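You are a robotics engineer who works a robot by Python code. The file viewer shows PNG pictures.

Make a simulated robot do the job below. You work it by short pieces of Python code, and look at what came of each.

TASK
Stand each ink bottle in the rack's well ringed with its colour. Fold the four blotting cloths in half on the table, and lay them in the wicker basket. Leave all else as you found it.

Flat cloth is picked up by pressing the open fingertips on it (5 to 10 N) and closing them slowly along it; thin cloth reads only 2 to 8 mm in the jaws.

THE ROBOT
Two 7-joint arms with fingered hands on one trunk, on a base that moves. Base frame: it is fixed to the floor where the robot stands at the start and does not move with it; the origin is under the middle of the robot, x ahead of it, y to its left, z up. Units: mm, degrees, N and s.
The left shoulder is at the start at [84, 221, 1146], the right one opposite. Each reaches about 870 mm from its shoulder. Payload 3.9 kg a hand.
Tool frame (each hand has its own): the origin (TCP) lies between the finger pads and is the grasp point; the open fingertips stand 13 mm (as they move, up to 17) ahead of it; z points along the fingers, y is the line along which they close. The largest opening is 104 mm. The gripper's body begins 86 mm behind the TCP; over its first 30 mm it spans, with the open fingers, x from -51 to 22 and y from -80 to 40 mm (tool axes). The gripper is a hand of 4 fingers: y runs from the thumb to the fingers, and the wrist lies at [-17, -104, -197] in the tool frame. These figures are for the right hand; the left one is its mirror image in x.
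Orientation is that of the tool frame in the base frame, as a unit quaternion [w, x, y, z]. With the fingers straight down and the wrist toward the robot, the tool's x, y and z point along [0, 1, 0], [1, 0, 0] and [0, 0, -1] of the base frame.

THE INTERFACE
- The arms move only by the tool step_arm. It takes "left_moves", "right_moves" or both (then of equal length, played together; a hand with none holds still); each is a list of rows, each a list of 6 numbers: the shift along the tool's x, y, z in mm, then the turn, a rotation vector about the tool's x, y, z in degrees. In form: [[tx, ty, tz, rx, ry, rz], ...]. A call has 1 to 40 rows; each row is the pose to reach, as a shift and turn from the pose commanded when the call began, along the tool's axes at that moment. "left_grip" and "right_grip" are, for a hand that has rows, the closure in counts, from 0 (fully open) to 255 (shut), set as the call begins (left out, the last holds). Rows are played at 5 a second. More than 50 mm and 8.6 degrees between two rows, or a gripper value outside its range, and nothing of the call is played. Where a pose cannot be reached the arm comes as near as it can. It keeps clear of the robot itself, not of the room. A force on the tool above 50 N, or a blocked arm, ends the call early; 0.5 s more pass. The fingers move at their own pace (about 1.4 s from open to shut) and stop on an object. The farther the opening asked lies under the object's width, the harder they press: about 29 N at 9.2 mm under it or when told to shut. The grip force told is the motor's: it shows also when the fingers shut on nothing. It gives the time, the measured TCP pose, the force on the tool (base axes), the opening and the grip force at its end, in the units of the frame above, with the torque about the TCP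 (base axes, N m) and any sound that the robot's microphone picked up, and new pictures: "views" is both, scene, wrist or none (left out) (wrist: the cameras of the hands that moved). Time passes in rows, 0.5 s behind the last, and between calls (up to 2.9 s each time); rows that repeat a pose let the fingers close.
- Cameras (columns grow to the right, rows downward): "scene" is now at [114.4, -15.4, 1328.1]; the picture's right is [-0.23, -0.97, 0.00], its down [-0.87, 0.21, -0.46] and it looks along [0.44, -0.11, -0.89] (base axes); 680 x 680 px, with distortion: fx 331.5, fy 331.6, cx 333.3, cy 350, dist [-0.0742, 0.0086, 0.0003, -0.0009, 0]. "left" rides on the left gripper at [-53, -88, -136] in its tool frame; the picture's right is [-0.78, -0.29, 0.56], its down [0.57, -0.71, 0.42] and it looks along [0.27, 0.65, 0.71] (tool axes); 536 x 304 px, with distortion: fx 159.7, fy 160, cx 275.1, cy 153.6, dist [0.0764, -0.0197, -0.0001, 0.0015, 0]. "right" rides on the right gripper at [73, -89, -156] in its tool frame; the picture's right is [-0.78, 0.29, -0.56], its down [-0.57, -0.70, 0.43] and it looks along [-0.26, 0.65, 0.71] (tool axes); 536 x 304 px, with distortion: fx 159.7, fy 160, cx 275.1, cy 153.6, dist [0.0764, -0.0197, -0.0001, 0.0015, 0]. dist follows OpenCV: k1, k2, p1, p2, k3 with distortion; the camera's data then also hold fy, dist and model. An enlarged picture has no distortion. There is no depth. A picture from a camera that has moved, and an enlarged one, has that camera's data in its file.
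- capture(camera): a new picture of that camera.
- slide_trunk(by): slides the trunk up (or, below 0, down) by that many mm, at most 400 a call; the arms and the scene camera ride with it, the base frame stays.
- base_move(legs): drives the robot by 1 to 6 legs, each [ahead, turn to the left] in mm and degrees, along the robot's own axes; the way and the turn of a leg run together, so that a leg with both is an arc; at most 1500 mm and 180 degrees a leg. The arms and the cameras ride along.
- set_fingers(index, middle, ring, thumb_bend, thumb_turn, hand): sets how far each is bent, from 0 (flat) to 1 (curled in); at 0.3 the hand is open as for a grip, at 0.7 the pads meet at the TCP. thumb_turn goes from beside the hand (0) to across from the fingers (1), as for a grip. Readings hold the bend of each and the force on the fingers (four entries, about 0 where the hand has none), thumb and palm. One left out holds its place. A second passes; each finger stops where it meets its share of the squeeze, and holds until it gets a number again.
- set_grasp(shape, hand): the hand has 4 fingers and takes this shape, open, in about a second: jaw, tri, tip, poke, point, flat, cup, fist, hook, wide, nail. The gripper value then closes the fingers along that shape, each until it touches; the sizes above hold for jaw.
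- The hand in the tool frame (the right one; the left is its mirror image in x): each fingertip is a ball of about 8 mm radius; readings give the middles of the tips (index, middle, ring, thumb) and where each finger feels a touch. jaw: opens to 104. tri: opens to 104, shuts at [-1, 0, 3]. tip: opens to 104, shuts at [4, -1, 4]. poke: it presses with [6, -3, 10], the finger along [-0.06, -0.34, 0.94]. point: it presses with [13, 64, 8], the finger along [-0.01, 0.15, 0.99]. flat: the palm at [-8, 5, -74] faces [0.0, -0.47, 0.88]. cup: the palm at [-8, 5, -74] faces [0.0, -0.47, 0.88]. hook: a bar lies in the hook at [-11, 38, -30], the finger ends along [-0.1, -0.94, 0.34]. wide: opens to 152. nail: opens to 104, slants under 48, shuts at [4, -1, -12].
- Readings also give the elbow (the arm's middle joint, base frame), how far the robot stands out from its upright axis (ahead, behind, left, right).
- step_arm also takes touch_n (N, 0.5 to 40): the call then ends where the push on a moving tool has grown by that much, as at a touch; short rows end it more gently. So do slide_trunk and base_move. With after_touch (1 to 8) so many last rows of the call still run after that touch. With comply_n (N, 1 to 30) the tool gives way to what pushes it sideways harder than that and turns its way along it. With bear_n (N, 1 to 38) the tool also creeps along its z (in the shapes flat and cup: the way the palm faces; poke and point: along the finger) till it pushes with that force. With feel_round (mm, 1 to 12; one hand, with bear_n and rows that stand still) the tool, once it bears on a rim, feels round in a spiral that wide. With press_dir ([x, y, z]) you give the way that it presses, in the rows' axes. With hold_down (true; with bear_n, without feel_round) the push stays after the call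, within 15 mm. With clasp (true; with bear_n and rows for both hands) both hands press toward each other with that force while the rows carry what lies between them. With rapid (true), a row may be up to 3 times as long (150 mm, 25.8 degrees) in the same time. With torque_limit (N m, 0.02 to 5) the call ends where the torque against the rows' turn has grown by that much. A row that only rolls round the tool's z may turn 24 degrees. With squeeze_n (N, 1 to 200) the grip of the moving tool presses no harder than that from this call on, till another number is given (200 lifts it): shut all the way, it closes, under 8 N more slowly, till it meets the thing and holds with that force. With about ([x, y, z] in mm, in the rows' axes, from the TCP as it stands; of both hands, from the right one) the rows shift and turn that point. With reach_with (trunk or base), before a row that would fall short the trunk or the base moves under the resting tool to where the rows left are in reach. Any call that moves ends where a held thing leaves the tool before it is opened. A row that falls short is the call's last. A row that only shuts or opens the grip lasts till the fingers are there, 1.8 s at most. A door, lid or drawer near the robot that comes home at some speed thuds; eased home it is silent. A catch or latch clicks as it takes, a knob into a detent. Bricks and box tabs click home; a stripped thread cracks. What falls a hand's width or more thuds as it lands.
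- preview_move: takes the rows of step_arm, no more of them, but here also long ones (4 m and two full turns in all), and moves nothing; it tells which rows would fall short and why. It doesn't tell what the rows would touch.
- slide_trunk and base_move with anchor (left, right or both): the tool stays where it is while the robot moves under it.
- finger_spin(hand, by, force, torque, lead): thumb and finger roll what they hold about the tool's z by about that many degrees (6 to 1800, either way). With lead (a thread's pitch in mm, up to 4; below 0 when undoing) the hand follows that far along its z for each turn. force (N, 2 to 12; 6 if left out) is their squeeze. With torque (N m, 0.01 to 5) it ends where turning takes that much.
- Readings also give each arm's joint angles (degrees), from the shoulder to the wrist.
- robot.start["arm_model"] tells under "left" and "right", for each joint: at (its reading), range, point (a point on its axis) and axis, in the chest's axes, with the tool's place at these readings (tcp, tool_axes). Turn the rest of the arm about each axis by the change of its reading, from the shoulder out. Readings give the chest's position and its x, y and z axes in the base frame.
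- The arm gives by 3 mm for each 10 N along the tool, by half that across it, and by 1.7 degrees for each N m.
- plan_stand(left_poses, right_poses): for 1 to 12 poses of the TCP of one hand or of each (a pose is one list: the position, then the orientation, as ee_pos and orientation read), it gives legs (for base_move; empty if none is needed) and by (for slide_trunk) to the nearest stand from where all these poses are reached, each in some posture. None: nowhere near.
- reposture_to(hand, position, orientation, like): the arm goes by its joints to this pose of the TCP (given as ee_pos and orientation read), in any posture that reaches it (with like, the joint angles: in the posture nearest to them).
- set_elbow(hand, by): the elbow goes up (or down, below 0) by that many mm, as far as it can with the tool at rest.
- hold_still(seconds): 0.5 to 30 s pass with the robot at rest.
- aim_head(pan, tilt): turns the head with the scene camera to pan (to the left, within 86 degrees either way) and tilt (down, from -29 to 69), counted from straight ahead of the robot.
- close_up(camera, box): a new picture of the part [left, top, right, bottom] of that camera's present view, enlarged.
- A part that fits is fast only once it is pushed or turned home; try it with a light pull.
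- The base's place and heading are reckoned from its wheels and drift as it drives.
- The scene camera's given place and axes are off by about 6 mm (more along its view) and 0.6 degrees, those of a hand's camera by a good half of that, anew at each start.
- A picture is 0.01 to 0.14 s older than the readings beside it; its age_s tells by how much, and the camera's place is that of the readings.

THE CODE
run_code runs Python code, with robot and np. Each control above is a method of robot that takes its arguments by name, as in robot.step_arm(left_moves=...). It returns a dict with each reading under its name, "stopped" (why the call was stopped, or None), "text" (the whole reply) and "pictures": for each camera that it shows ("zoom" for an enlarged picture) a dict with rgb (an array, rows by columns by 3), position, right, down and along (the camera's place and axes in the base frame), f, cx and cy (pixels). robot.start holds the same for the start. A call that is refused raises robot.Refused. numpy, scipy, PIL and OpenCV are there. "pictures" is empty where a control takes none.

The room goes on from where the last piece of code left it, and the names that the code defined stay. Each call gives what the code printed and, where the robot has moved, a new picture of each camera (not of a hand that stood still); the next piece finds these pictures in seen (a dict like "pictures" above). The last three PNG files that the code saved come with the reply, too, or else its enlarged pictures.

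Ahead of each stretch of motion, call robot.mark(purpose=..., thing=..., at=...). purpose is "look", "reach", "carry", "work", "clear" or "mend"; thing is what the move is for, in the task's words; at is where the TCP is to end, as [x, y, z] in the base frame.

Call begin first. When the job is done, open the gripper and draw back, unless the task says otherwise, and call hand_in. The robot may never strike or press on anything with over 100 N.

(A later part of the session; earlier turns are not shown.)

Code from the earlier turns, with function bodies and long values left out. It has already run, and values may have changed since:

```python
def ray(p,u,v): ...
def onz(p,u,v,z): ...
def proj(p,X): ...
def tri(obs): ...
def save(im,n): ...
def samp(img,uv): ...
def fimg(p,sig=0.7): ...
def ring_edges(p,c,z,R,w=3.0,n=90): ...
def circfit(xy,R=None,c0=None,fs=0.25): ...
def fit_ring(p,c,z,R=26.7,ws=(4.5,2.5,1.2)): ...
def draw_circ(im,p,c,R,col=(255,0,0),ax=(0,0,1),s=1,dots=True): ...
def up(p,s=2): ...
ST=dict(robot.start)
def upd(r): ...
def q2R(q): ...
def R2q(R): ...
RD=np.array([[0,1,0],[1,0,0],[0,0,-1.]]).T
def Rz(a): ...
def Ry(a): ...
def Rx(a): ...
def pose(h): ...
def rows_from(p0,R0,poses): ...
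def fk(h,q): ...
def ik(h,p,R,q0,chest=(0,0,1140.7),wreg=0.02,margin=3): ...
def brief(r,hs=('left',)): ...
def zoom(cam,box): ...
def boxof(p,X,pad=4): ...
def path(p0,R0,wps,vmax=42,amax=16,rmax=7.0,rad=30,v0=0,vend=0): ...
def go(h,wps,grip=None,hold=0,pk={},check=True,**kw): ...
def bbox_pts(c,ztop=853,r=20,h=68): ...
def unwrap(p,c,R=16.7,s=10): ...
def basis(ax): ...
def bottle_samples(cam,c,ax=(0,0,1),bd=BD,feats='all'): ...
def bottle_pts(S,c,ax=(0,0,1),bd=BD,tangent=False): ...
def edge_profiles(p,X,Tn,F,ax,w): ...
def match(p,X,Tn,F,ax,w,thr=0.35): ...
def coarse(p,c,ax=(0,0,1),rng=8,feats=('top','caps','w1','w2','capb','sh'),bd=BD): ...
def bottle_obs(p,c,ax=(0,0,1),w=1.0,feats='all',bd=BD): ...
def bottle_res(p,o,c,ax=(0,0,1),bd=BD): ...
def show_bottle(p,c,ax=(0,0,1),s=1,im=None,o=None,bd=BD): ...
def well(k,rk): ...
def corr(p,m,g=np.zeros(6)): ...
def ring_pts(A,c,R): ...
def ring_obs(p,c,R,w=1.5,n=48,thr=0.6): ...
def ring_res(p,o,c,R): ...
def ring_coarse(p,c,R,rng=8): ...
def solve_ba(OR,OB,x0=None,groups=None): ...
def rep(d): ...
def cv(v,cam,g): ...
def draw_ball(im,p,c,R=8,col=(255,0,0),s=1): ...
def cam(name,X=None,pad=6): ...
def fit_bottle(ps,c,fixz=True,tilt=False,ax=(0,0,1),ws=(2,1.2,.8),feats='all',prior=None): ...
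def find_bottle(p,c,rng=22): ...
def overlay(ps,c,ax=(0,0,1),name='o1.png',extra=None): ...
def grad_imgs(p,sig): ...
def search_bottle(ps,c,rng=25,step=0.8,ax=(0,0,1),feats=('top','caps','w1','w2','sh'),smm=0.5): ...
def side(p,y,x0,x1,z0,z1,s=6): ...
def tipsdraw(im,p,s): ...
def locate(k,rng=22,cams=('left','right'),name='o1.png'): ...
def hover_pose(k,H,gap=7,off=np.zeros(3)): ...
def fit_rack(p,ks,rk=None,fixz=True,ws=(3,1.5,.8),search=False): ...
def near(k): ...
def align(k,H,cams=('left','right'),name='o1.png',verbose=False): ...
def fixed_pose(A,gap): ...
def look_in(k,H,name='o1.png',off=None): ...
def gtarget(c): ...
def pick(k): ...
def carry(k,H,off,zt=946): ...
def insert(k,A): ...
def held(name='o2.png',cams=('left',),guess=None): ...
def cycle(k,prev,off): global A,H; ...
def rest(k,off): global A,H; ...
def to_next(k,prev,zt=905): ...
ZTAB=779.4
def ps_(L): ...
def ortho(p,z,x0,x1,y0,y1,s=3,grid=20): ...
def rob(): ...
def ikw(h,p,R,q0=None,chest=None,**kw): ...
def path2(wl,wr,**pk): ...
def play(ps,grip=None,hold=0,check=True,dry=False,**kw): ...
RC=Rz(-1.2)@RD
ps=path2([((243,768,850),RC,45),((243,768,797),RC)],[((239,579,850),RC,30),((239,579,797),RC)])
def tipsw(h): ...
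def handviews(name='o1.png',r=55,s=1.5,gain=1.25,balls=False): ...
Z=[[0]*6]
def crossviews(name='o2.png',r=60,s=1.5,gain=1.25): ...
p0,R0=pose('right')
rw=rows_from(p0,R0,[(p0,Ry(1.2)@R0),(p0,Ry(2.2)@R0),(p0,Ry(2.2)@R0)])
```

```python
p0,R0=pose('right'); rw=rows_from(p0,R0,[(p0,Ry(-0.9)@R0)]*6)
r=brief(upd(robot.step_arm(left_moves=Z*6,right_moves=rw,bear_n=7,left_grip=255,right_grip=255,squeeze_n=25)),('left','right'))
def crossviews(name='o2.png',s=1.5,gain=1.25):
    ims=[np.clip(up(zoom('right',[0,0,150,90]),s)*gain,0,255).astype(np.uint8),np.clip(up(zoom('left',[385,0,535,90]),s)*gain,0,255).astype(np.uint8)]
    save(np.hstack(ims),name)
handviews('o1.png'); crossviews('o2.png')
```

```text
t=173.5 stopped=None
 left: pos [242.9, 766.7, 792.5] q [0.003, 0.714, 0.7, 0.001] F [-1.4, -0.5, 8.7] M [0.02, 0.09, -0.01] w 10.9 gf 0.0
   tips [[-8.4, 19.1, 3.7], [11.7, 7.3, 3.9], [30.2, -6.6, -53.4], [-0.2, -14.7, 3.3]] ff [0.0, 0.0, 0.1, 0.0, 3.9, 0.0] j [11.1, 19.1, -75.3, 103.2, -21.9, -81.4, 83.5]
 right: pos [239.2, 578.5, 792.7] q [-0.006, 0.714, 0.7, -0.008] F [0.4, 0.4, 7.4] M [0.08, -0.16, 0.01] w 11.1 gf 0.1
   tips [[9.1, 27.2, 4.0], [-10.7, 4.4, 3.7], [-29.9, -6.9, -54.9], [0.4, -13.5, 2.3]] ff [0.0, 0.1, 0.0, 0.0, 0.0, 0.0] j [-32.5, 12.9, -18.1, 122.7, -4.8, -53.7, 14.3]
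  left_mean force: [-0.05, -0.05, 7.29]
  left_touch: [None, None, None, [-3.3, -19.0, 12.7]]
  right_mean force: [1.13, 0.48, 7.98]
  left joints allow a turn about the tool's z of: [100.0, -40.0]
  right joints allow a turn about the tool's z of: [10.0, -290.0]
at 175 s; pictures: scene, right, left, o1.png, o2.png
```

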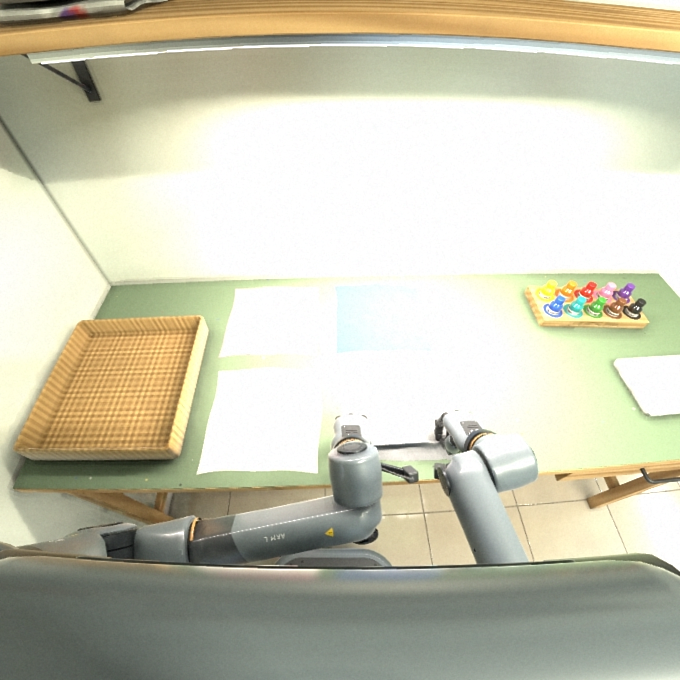

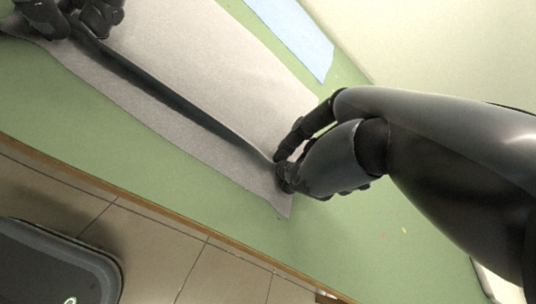

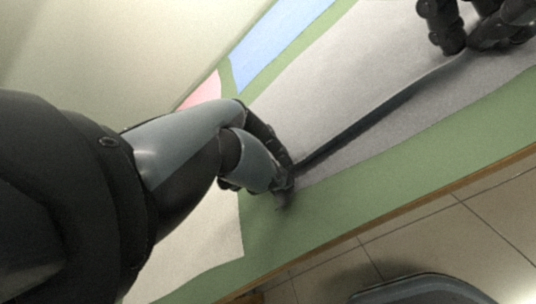

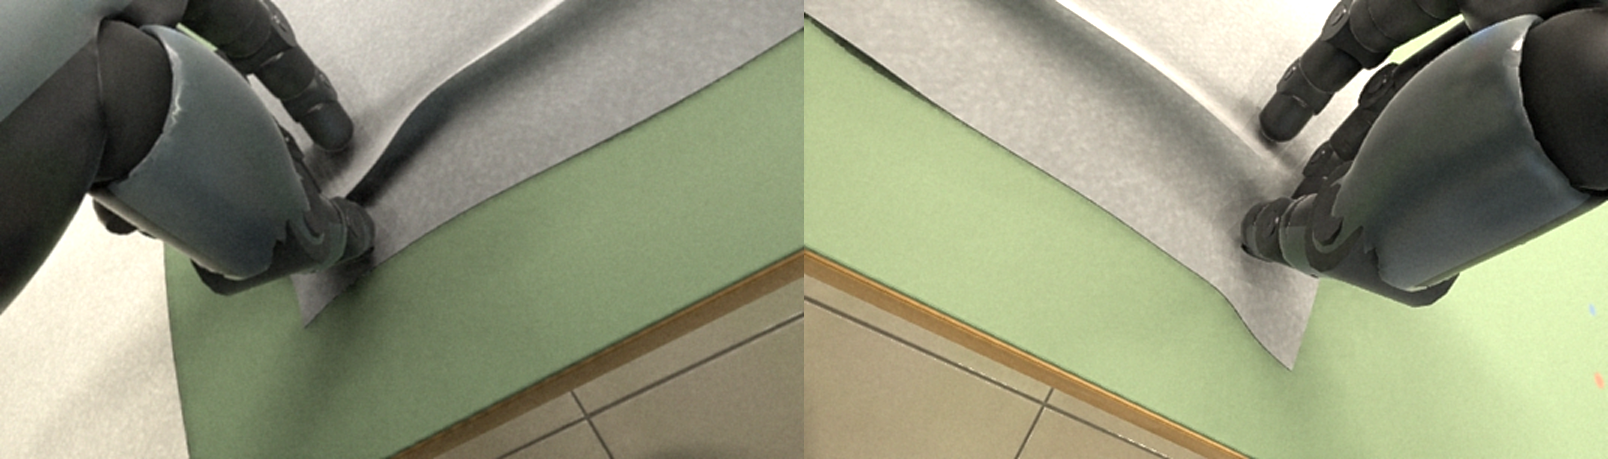

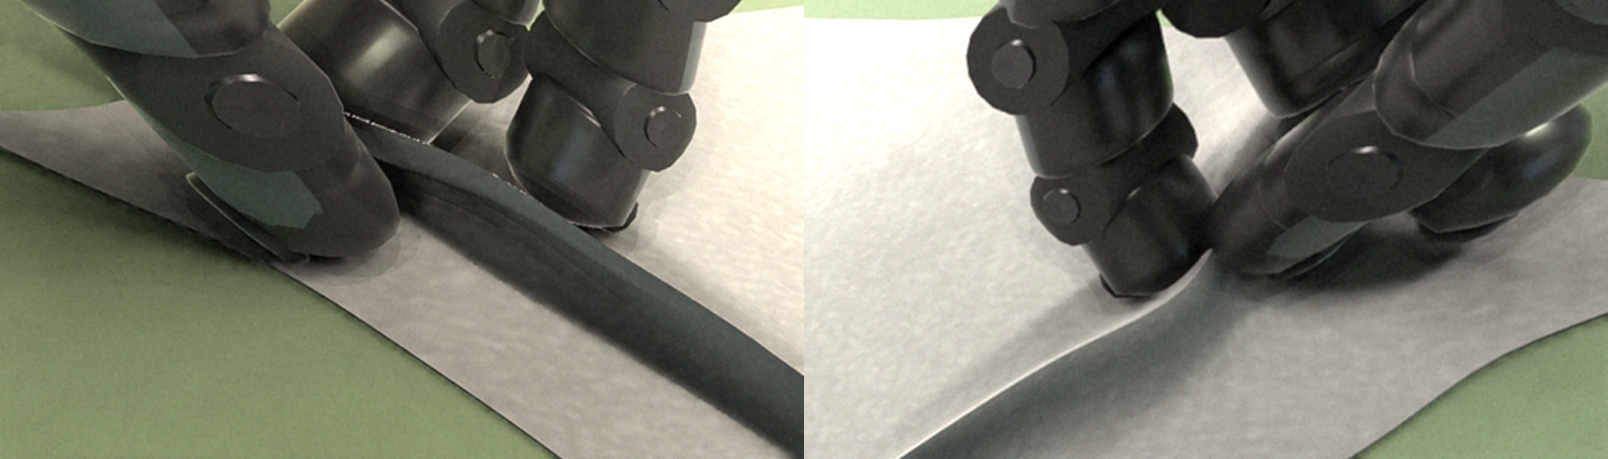

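```python
r=brief(upd(robot.hold_still(seconds=0.5)),('left','right'))
handviews('o1.png'); crossviews('o2.png')
pr=cam('right'); pl=cam('left')
save(np.hstack([ortho(p,ZTAB+1.5,165,505,505,835,2.2,20) for p in (pl,pr)]),'o3.png')
```

```text
t=175.3 stopped=None
 left: pos [242.4, 766.4, 791.9] q [0.003, 0.714, 0.7, 0.001] F [-1.4, -1.4, 6.2] M [-0.02, -0.03, 0.02] w 0.0 gf 25.6
   tips [[-7.9, 13.3, 2.9], [11.7, 7.3, 3.9], [29.4, -5.2, -62.6], [0.5, -3.7, 2.9]] ff [0.0, 0.1, 0.0, 0.0, 0.3, 0.1] j [11.0, 19.1, -75.3, 103.1, -21.9, -81.4, 83.6]
 right: pos [238.6, 578.6, 791.7] q [-0.007, 0.714, 0.7, -0.009] F [-1.0, 0.3, 6.2] M [0.07, -0.05, 0.04] w 2.1 gf 25.1
   tips [[8.3, 18.0, 3.0], [-11.8, -8.7, -0.6], [-29.7, -4.8, -64.8], [2.2, 5.4, -1.9]] ff [0.0, 0.0, 0.0, 0.0, 0.0, 0.0] j [-32.6, 12.9, -18.1, 122.6, -4.8, -53.5, 14.2]
  left_mean force: [-1.35, -1.37, 6.08]
  right_mean force: [-1.06, 0.32, 6.16]
at 175 s; pictures: scene, o1.png, o2.png, o3.png
```

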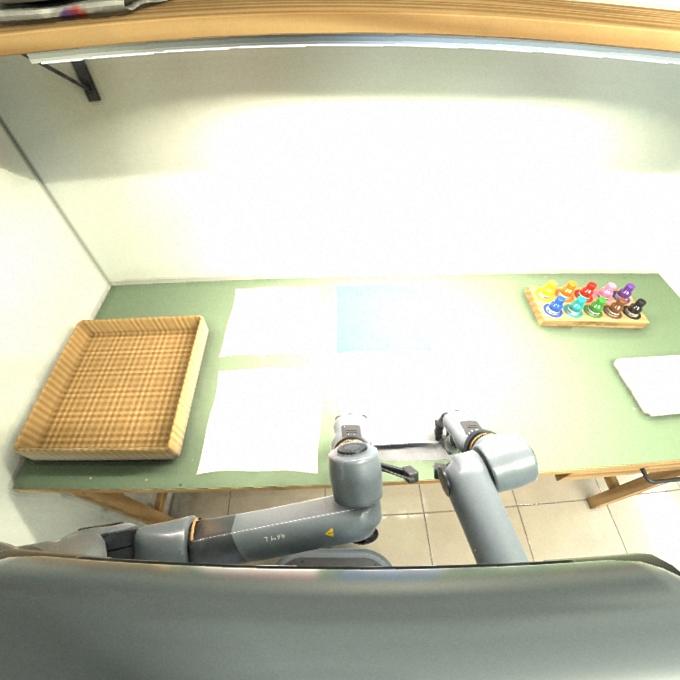

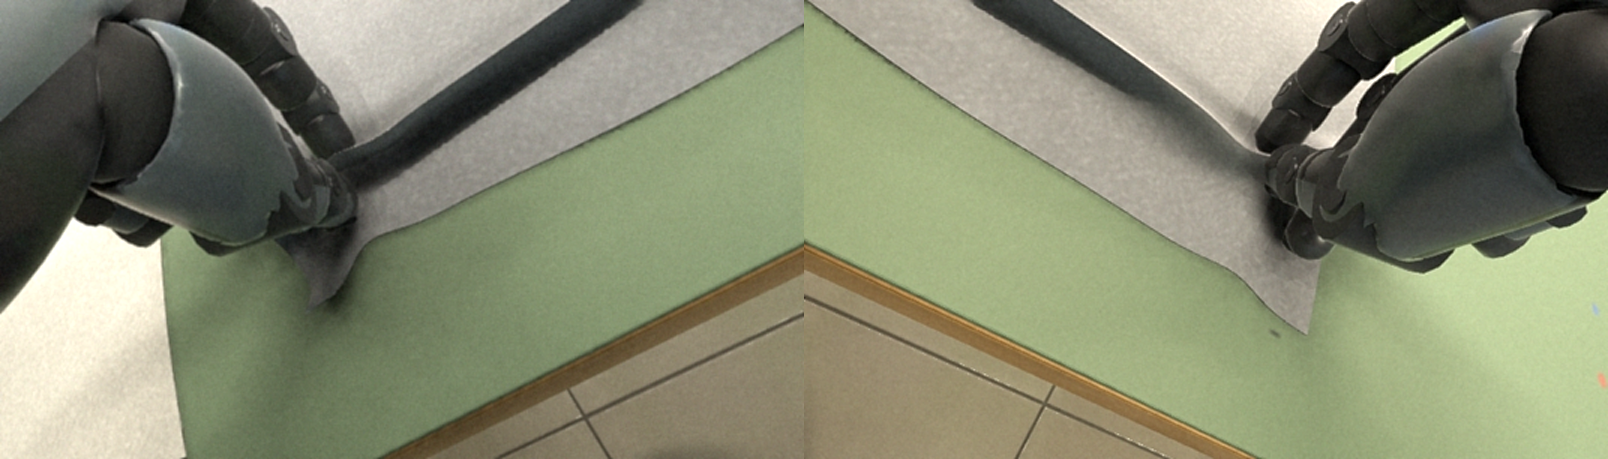

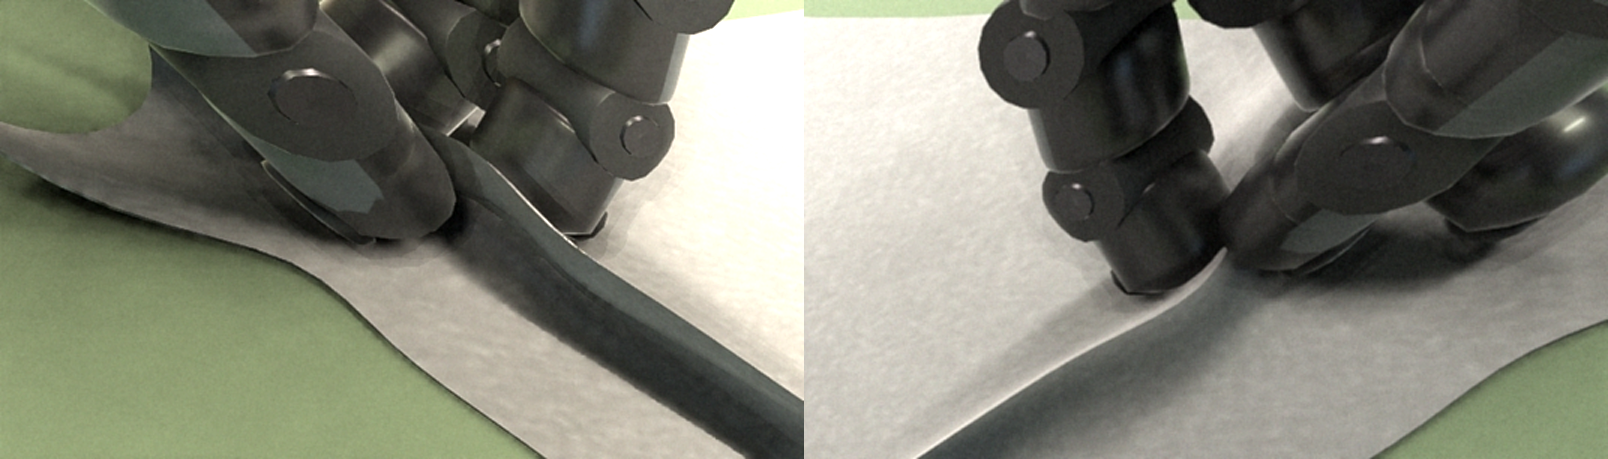

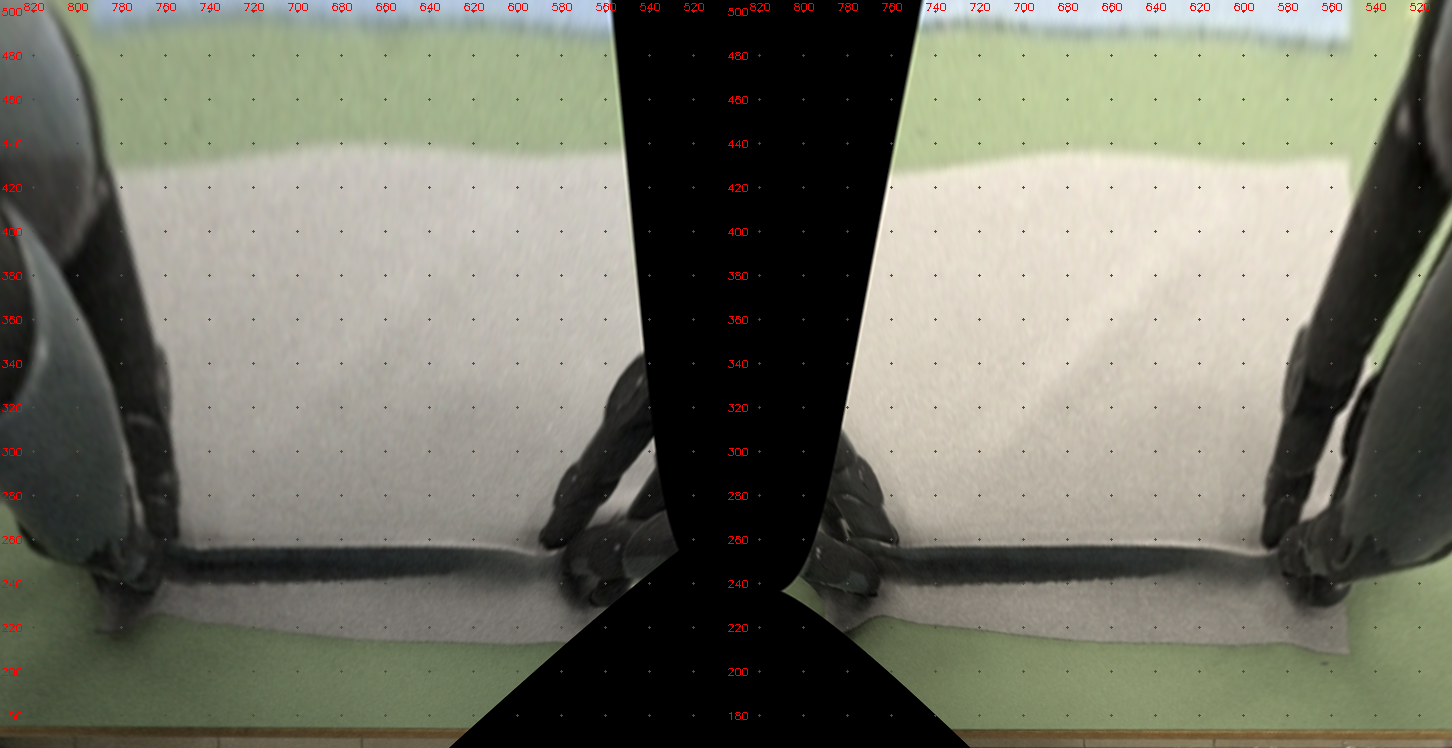

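```python
pL,RL=pose('left'); pR,RR=pose('right')
robot.mark(purpose='work', thing='grey blotting cloth', at=[378,764,810])
ps=path2([(pL+[8,0,38],Ry(4)@RL,25),((296,765,850),Ry(14)@RL)],[(pR+[8,0,38],Ry(4)@RR,25),((293,577,850),Ry(14)@RR)],vmax=16,amax=8,rmax=4)
r=brief(play(ps),('left','right'))
handviews('o1.png',r=75); crossviews('o2.png')
save(cam('scene',np.array([(200,520,780),(480,520,780),(200,820,780),(480,820,780)]),5)['rgb'],'o3.png')
```

```text
t=178.1 stopped=None
 left: pos [296.7, 766.2, 846.3] q [-0.083, 0.708, 0.696, -0.085] F [0.0, -1.4, 0.0] M [0.0, 0.0, 0.01] w 0.0 gf 24.6
   tips [[-7.9, 12.9, 2.8], [10.6, 8.2, 4.2], [29.9, -5.5, -64.1], [0.2, -3.1, 3.2]] ff [0.0, 0.0, 0.0, 0.0, 0.1, 0.0] j [18.7, 13.8, -60.8, 104.9, 1.3, -91.8, 68.6]
 right: pos [292.9, 575.9, 847.6] q [-0.093, 0.708, 0.694, -0.097] F [0.0, 1.4, -0.1] M [0.01, -0.01, 0.01] w 2.0 gf 25.2
   tips [[8.3, 18.0, 3.0], [-11.8, -8.7, -0.6], [-30.5, -5.2, -65.2], [1.7, 7.3, -2.4]] ff [0.1, 0.0, 0.1, 0.1, 0.0, 0.1] j [-11.0, 13.8, -14.3, 120.5, 5.3, -85.6, 14.6]
  left joints allow a turn about the tool's z of: [240.0, -30.0]
  right joints allow a turn about the tool's z of: [10.0, -230.0]
at 180 s; pictures: scene, right, left, o1.png, o2.png, o3.png
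```

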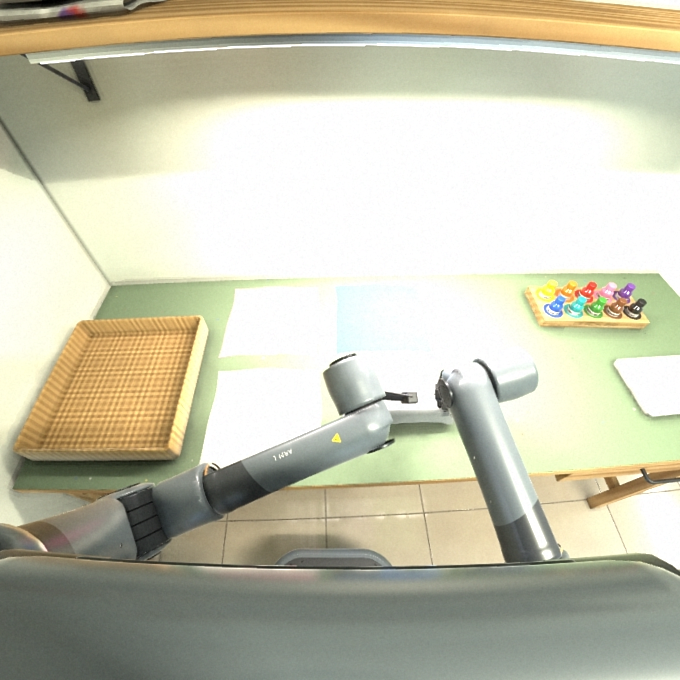

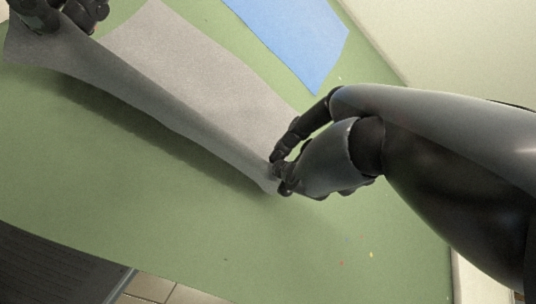

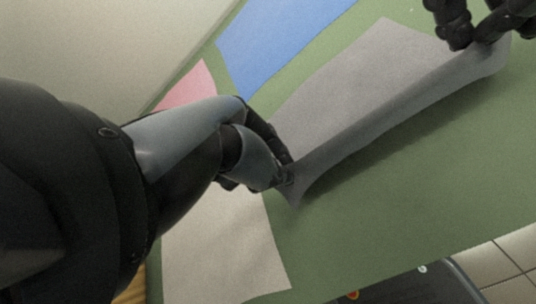

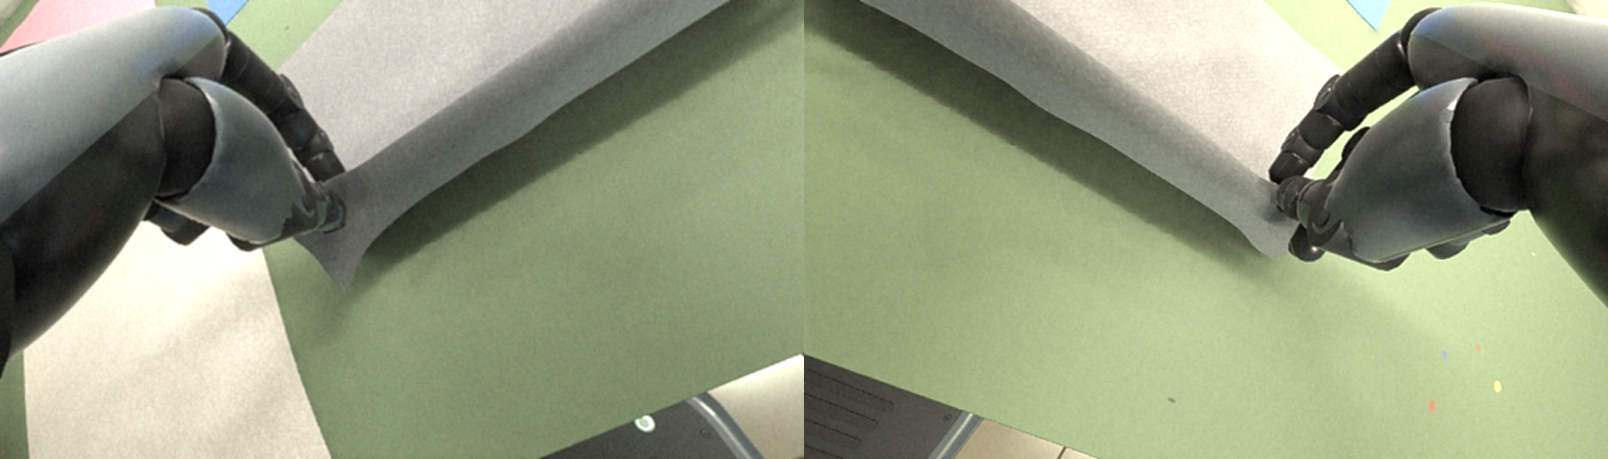

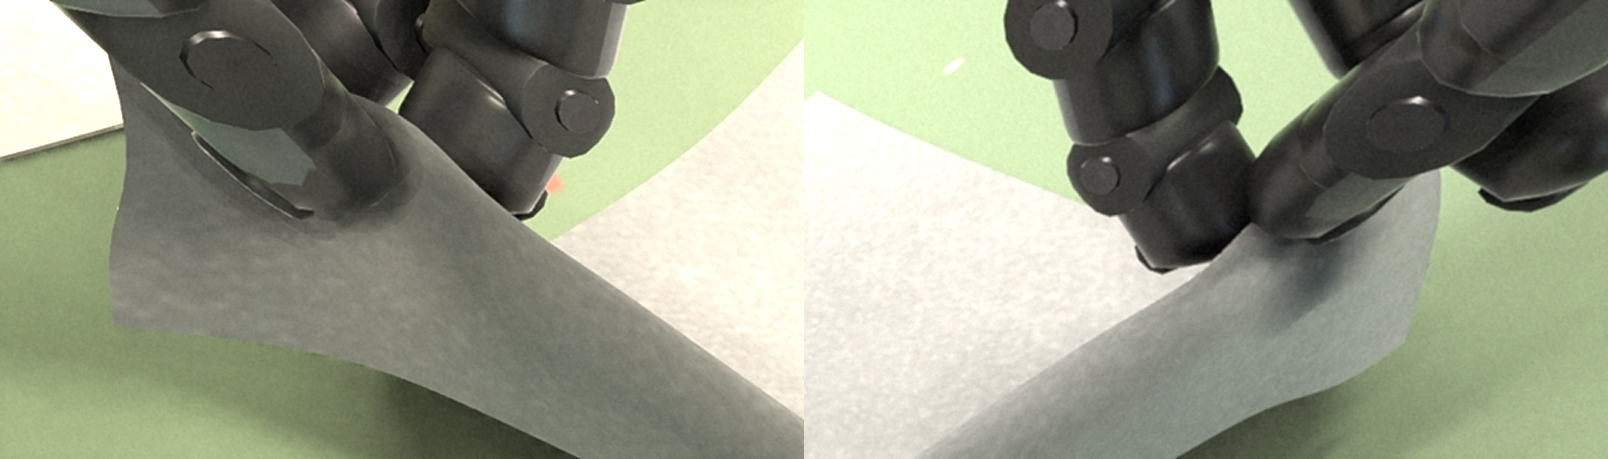

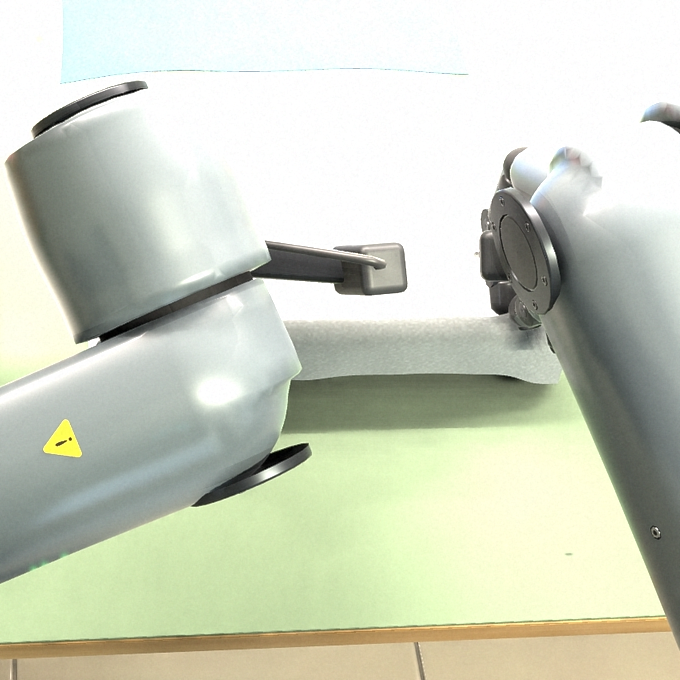

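```python
def orth2(x0,x1,y0,y1,name='o3.png',s=2.2,z=ZTAB+1.5,cams=('left','right'),grid=20):
    ims=[]
    for h in cams:
        X=np.array([(x,y,z) for x in np.linspace(x0,x1,5) for y in np.linspace(y0,y1,5)])
        p=cam(h) if h!='scene' else cam(h,X,2)
        ims.append(ortho(p,z,x0,x1,y0,y1,s,grid))
    save(np.hstack(ims),name)
orth2(215,505,505,835,'o1.png')
ps=path2([((345,765,846),Ry(25)@RL,30),((378,765,812),Ry(35)@RL)],[((343,578,846),Ry(25)@RR,30),((374,578,812),Ry(35)@RR)],vmax=16,amax=8,rmax=4)
r=brief(play(ps),('left','right'))
crossviews('o2.png'); orth2(215,505,505,835,'o3.png')
```

```text
t=182.0 stopped=None
 left: pos [377.7, 764.6, 812.4] q [-0.209, 0.683, 0.666, -0.214] F [-0.3, -0.3, 0.3] M [-0.01, -0.04, 0.01] w 0.0 gf 24.4
   tips [[-7.9, 12.9, 2.8], [11.4, 7.5, 4.4], [29.9, -5.5, -64.1], [0.6, -1.9, 2.2]] ff [0.0, 0.1, 0.1, 0.1, 0.0, 0.0] j [40.7, 9.8, -55.5, 73.9, 37.3, -86.5, 59.7]
 right: pos [374.4, 577.5, 811.5] q [-0.217, 0.679, 0.664, -0.226] F [-0.2, 0.2, 0.3] M [0.01, -0.03, 0.01] w 2.0 gf 24.5
   tips [[8.3, 18.0, 3.0], [-11.8, -8.7, -0.6], [-30.5, -5.2, -65.2], [1.7, 7.3, -2.4]] ff [0.0, 0.1, 0.1, 0.0, 0.0, 0.1] j [18.1, 12.7, -13.0, 83.6, 15.5, -97.5, 14.8]
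  left joints allow a turn about the tool's z of: [80.0, -30.0]
  right joints allow a turn about the tool's z of: [10.0, -80.0]
at 182 s; pictures: scene, right, left, o1.png, o2.png, o3.png
```

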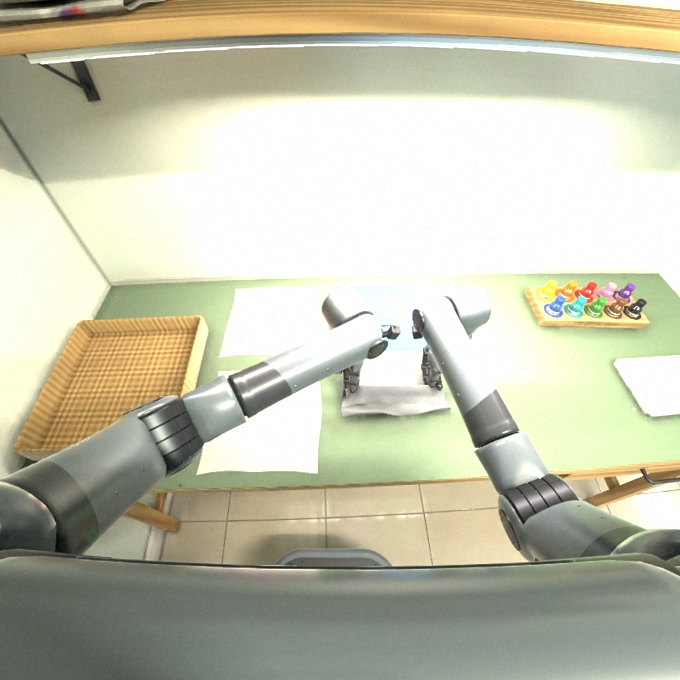

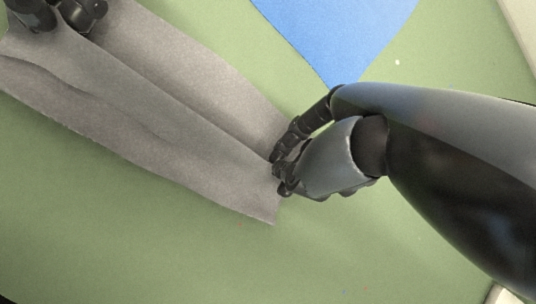

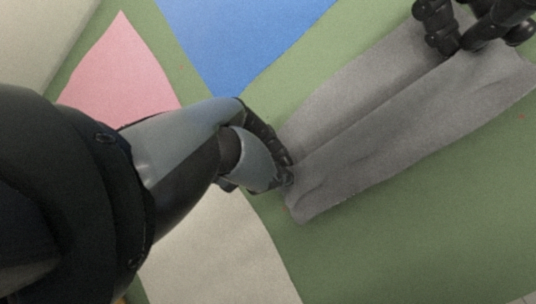

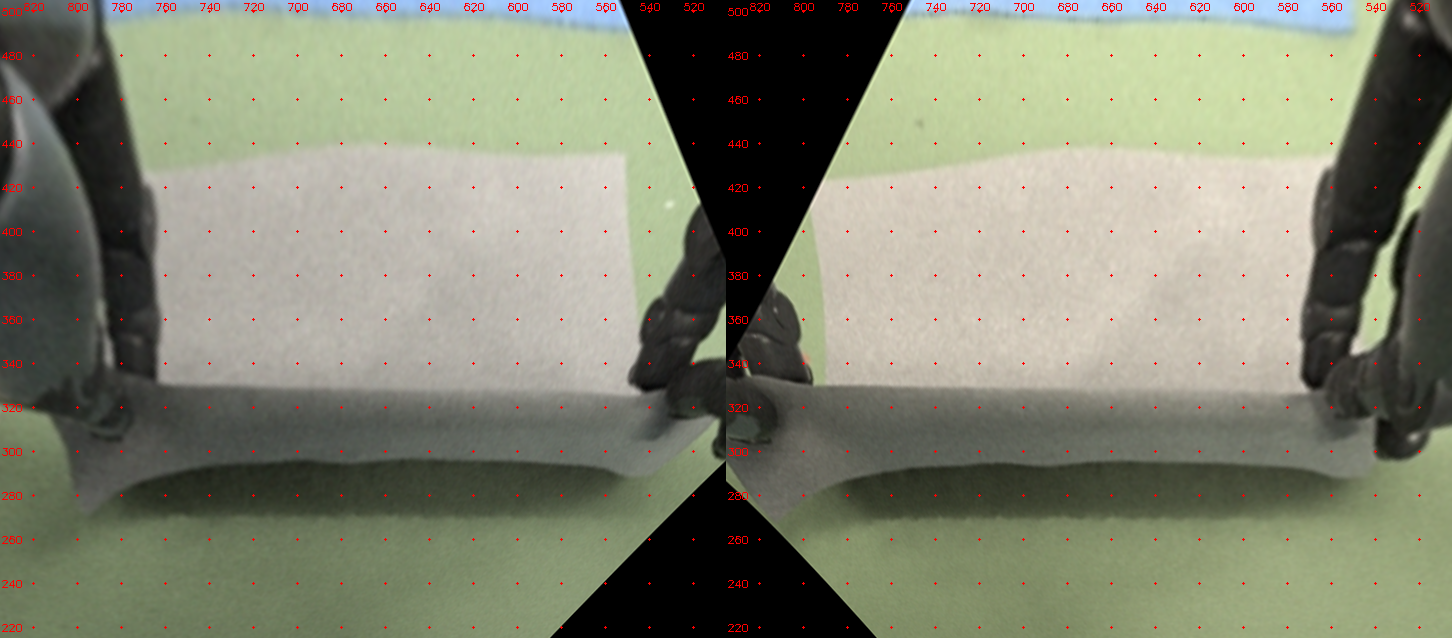

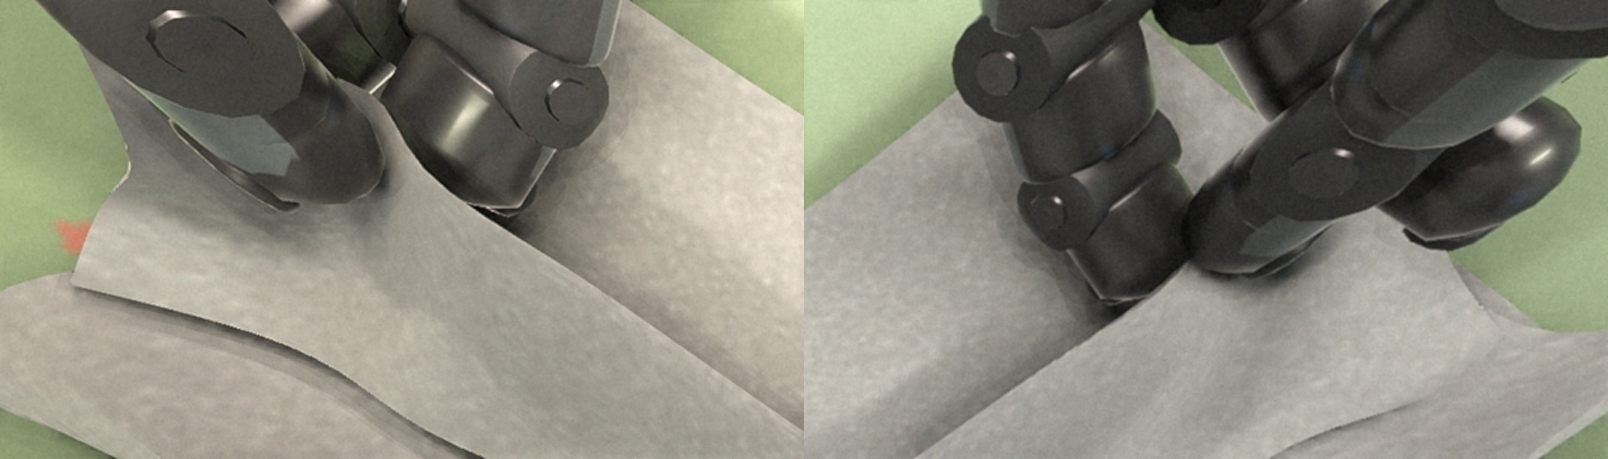

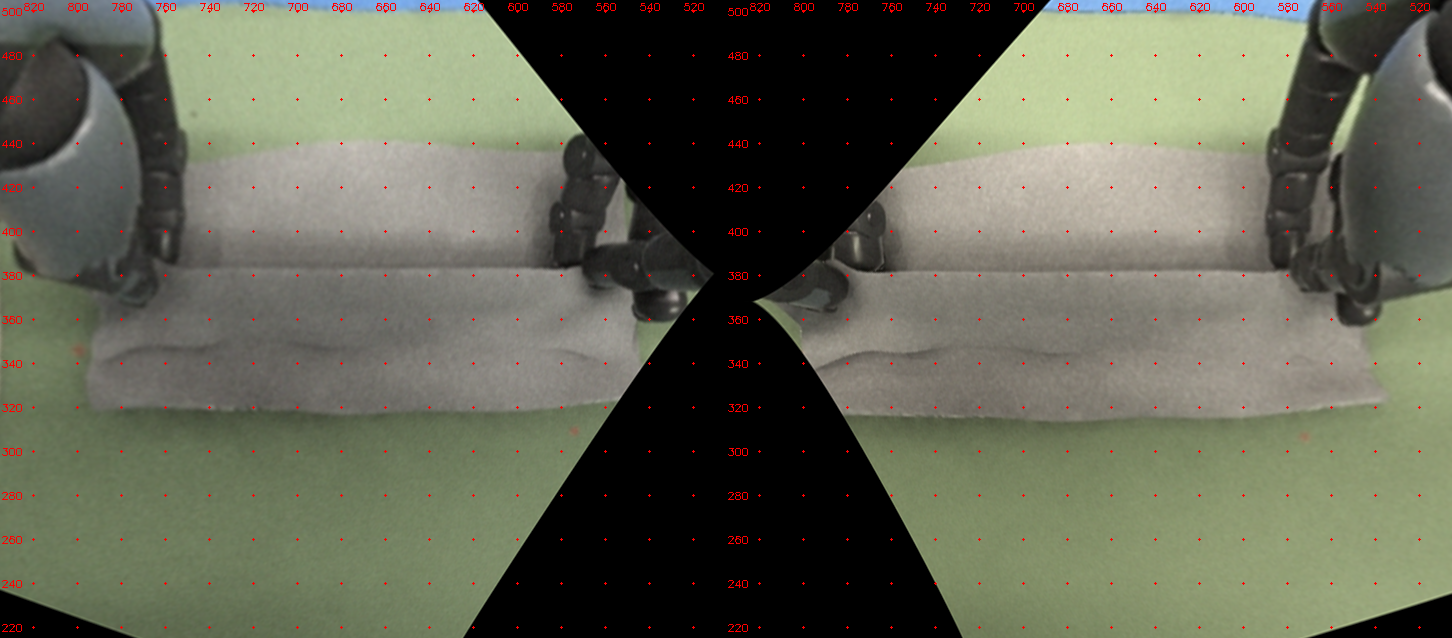

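```python
robot.mark(purpose='clear', thing='grey blotting cloth', at=[420,765,860])
r=brief(upd(robot.step_arm(left_moves=Z,right_moves=Z,left_grip=175,right_grip=175)),('left','right'))
crossviews('o2.png'); orth2(275,505,505,835,'o3.png')
```

```text
t=183.2 stopped=None
 left: pos [377.6, 764.7, 811.9] q [-0.212, 0.682, 0.665, -0.216] F [-0.1, 0.1, 0.4] M [-0.01, -0.02, -0.01] w 34.8 gf 0.0
   tips [[-8.4, 24.4, 4.7], [11.8, 25.2, 3.9], [30.2, -7.1, -53.7], [-0.2, -25.5, 2.3]] ff [0.0, 0.0, 0.0, 0.0, 0.0, 0.0] j [40.8, 9.7, -55.3, 73.4, 37.6, -86.6, 59.4]
 right: pos [374.2, 577.2, 811.2] q [-0.216, 0.679, 0.664, -0.226] F [0.1, -0.2, 0.0] M [0.03, 0.01, 0.0] w 31.7 gf 0.1
   tips [[9.8, 23.6, 4.1], [-10.9, 23.6, 4.2], [-29.9, -7.1, -53.3], [-0.1, -25.6, 2.9]] ff [0.1, 0.0, 0.0, 0.0, 0.0, 0.1] j [18.0, 12.7, -13.0, 83.8, 15.4, -97.4, 14.8]
  left_mean force: [-0.25, 0.03, 0.09]
  right_mean force: [-0.01, -0.12, 0.18]
  left joints allow a turn about the tool's z of: [80.0, -30.0]
  right joints allow a turn about the tool's z of: [10.0, -80.0]
at 183 s; pictures: scene, right, left, o2.png, o3.png
```

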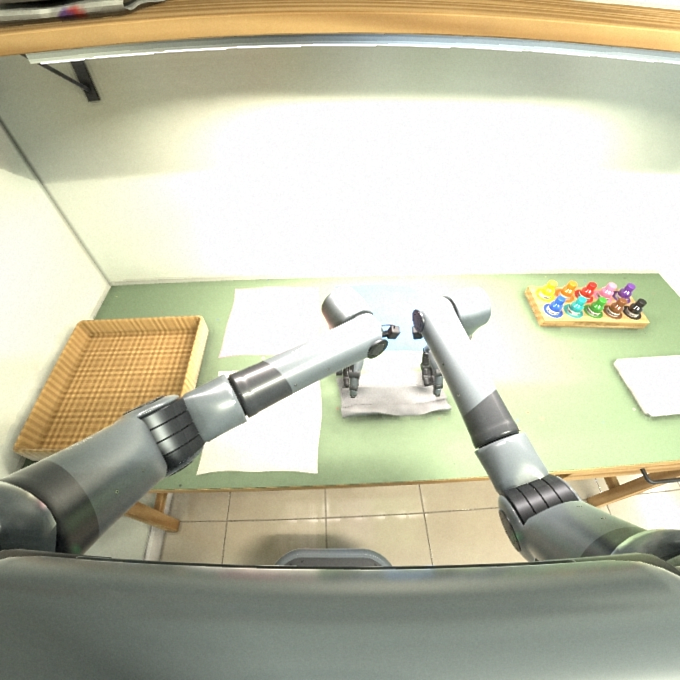

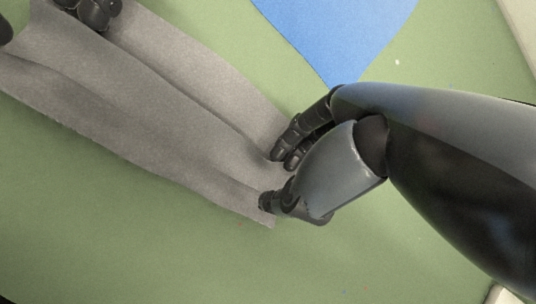

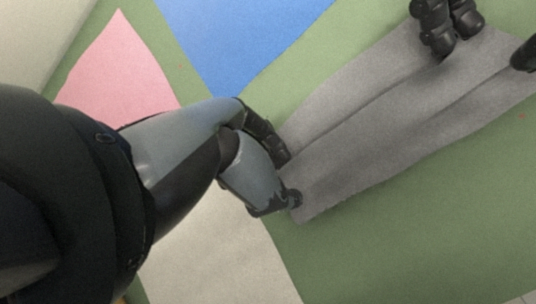

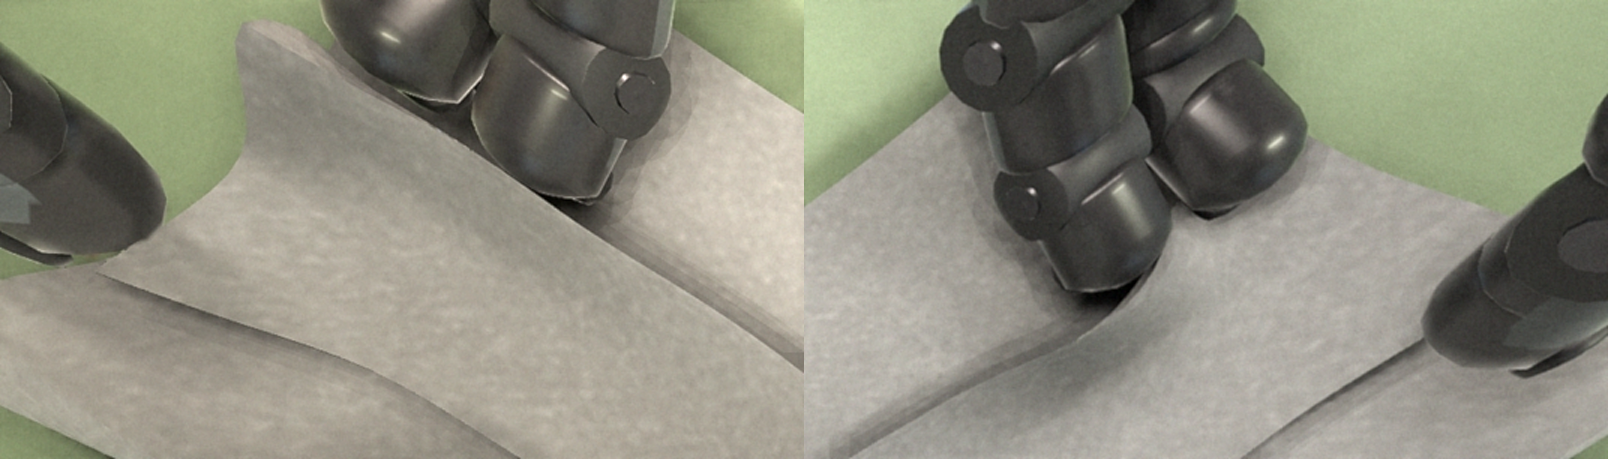

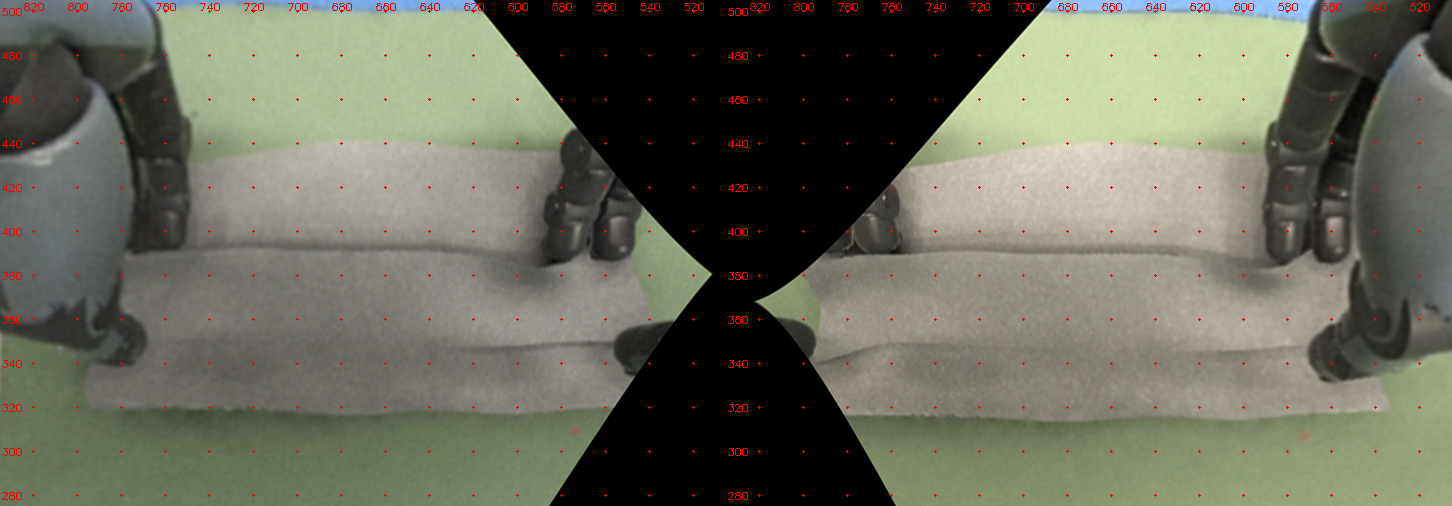

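```python
def Rh(h,yaw=0,pitch=0):
    # levelled hand: outer finger a little lower, right hand tipped a degree
    return Rz(yaw)@Ry(pitch+(0.3 if h=='left' else 1.0))@Rx(-1.2 if h=='left' else 1.5)@RD
for h in ('left','right'): print(h,(Rh(h)@np.array([[-8.8 if h=='left' else 9.3,29,3.9],[10.7 if h=='left' else -11.4,29,3.9],[0,-30,3]]).T).T[:,2])
pL,RL=pose('left'); pR,RR=pose('right')
robot.mark(purpose='mend', thing='grey blotting cloth', at=[323,764,793])
ps=path2([(pL+[8,0,26],Ry(-5)@RL,18),((324,765,830),Rh('left'),20),((323,765,801),Rh('left'))],[(pR+[8,0,26],Ry(-5)@RR,18),((323,574,830),Rh('right'),20),((322,574,801),Rh('right'))],vmax=24,amax=10,rmax=7.5)
r=brief(play(ps,grip=205),('left','right'))
handviews('o1.png',balls=True); crossviews('o2.png'); orth2(275,505,505,835,'o3.png')
```

```text
left [-3.87 -4.28 -2.84]
right [-4.16 -4.7  -2.47]
t=185.6 stopped=None
 left: pos [323.7, 764.8, 800.3] q [0.006, 0.707, 0.707, -0.009] F [0.0, 0.1, -0.1] M [-0.02, -0.01, -0.01] w 20.2 gf 0.2
   tips [[-7.9, 17.6, 3.4], [10.8, 17.8, 3.9], [30.2, -7.1, -53.7], [0.7, -18.1, 3.7]] ff [0.1, 0.0, 0.0, 0.0, 0.0, 0.0] j [24.8, 20.6, -74.1, 97.7, -8.0, -78.1, 86.5]
 right: pos [321.9, 573.8, 801.6] q [-0.015, 0.708, 0.706, 0.004] F [0.1, -0.3, 0.0] M [0.03, 0.02, 0.02] w 21.2 gf 0.1
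   tips [[8.1, 18.0, 4.7], [-11.0, 16.9, 3.2], [-29.9, -7.1, -53.3], [-0.4, -19.3, 3.6]] ff [0.0, 0.0, 0.0, 0.1, 0.1, 0.0] j [-17.0, 12.5, -14.4, 114.1, 2.3, -59.1, 12.7]
  left joints allow a turn about the tool's z of: [90.0, -50.0]
  right joints allow a turn about the tool's z of: [20.0, -230.0]
at 186 s; pictures: scene, right, left, o1.png, o2.png, o3.png
```

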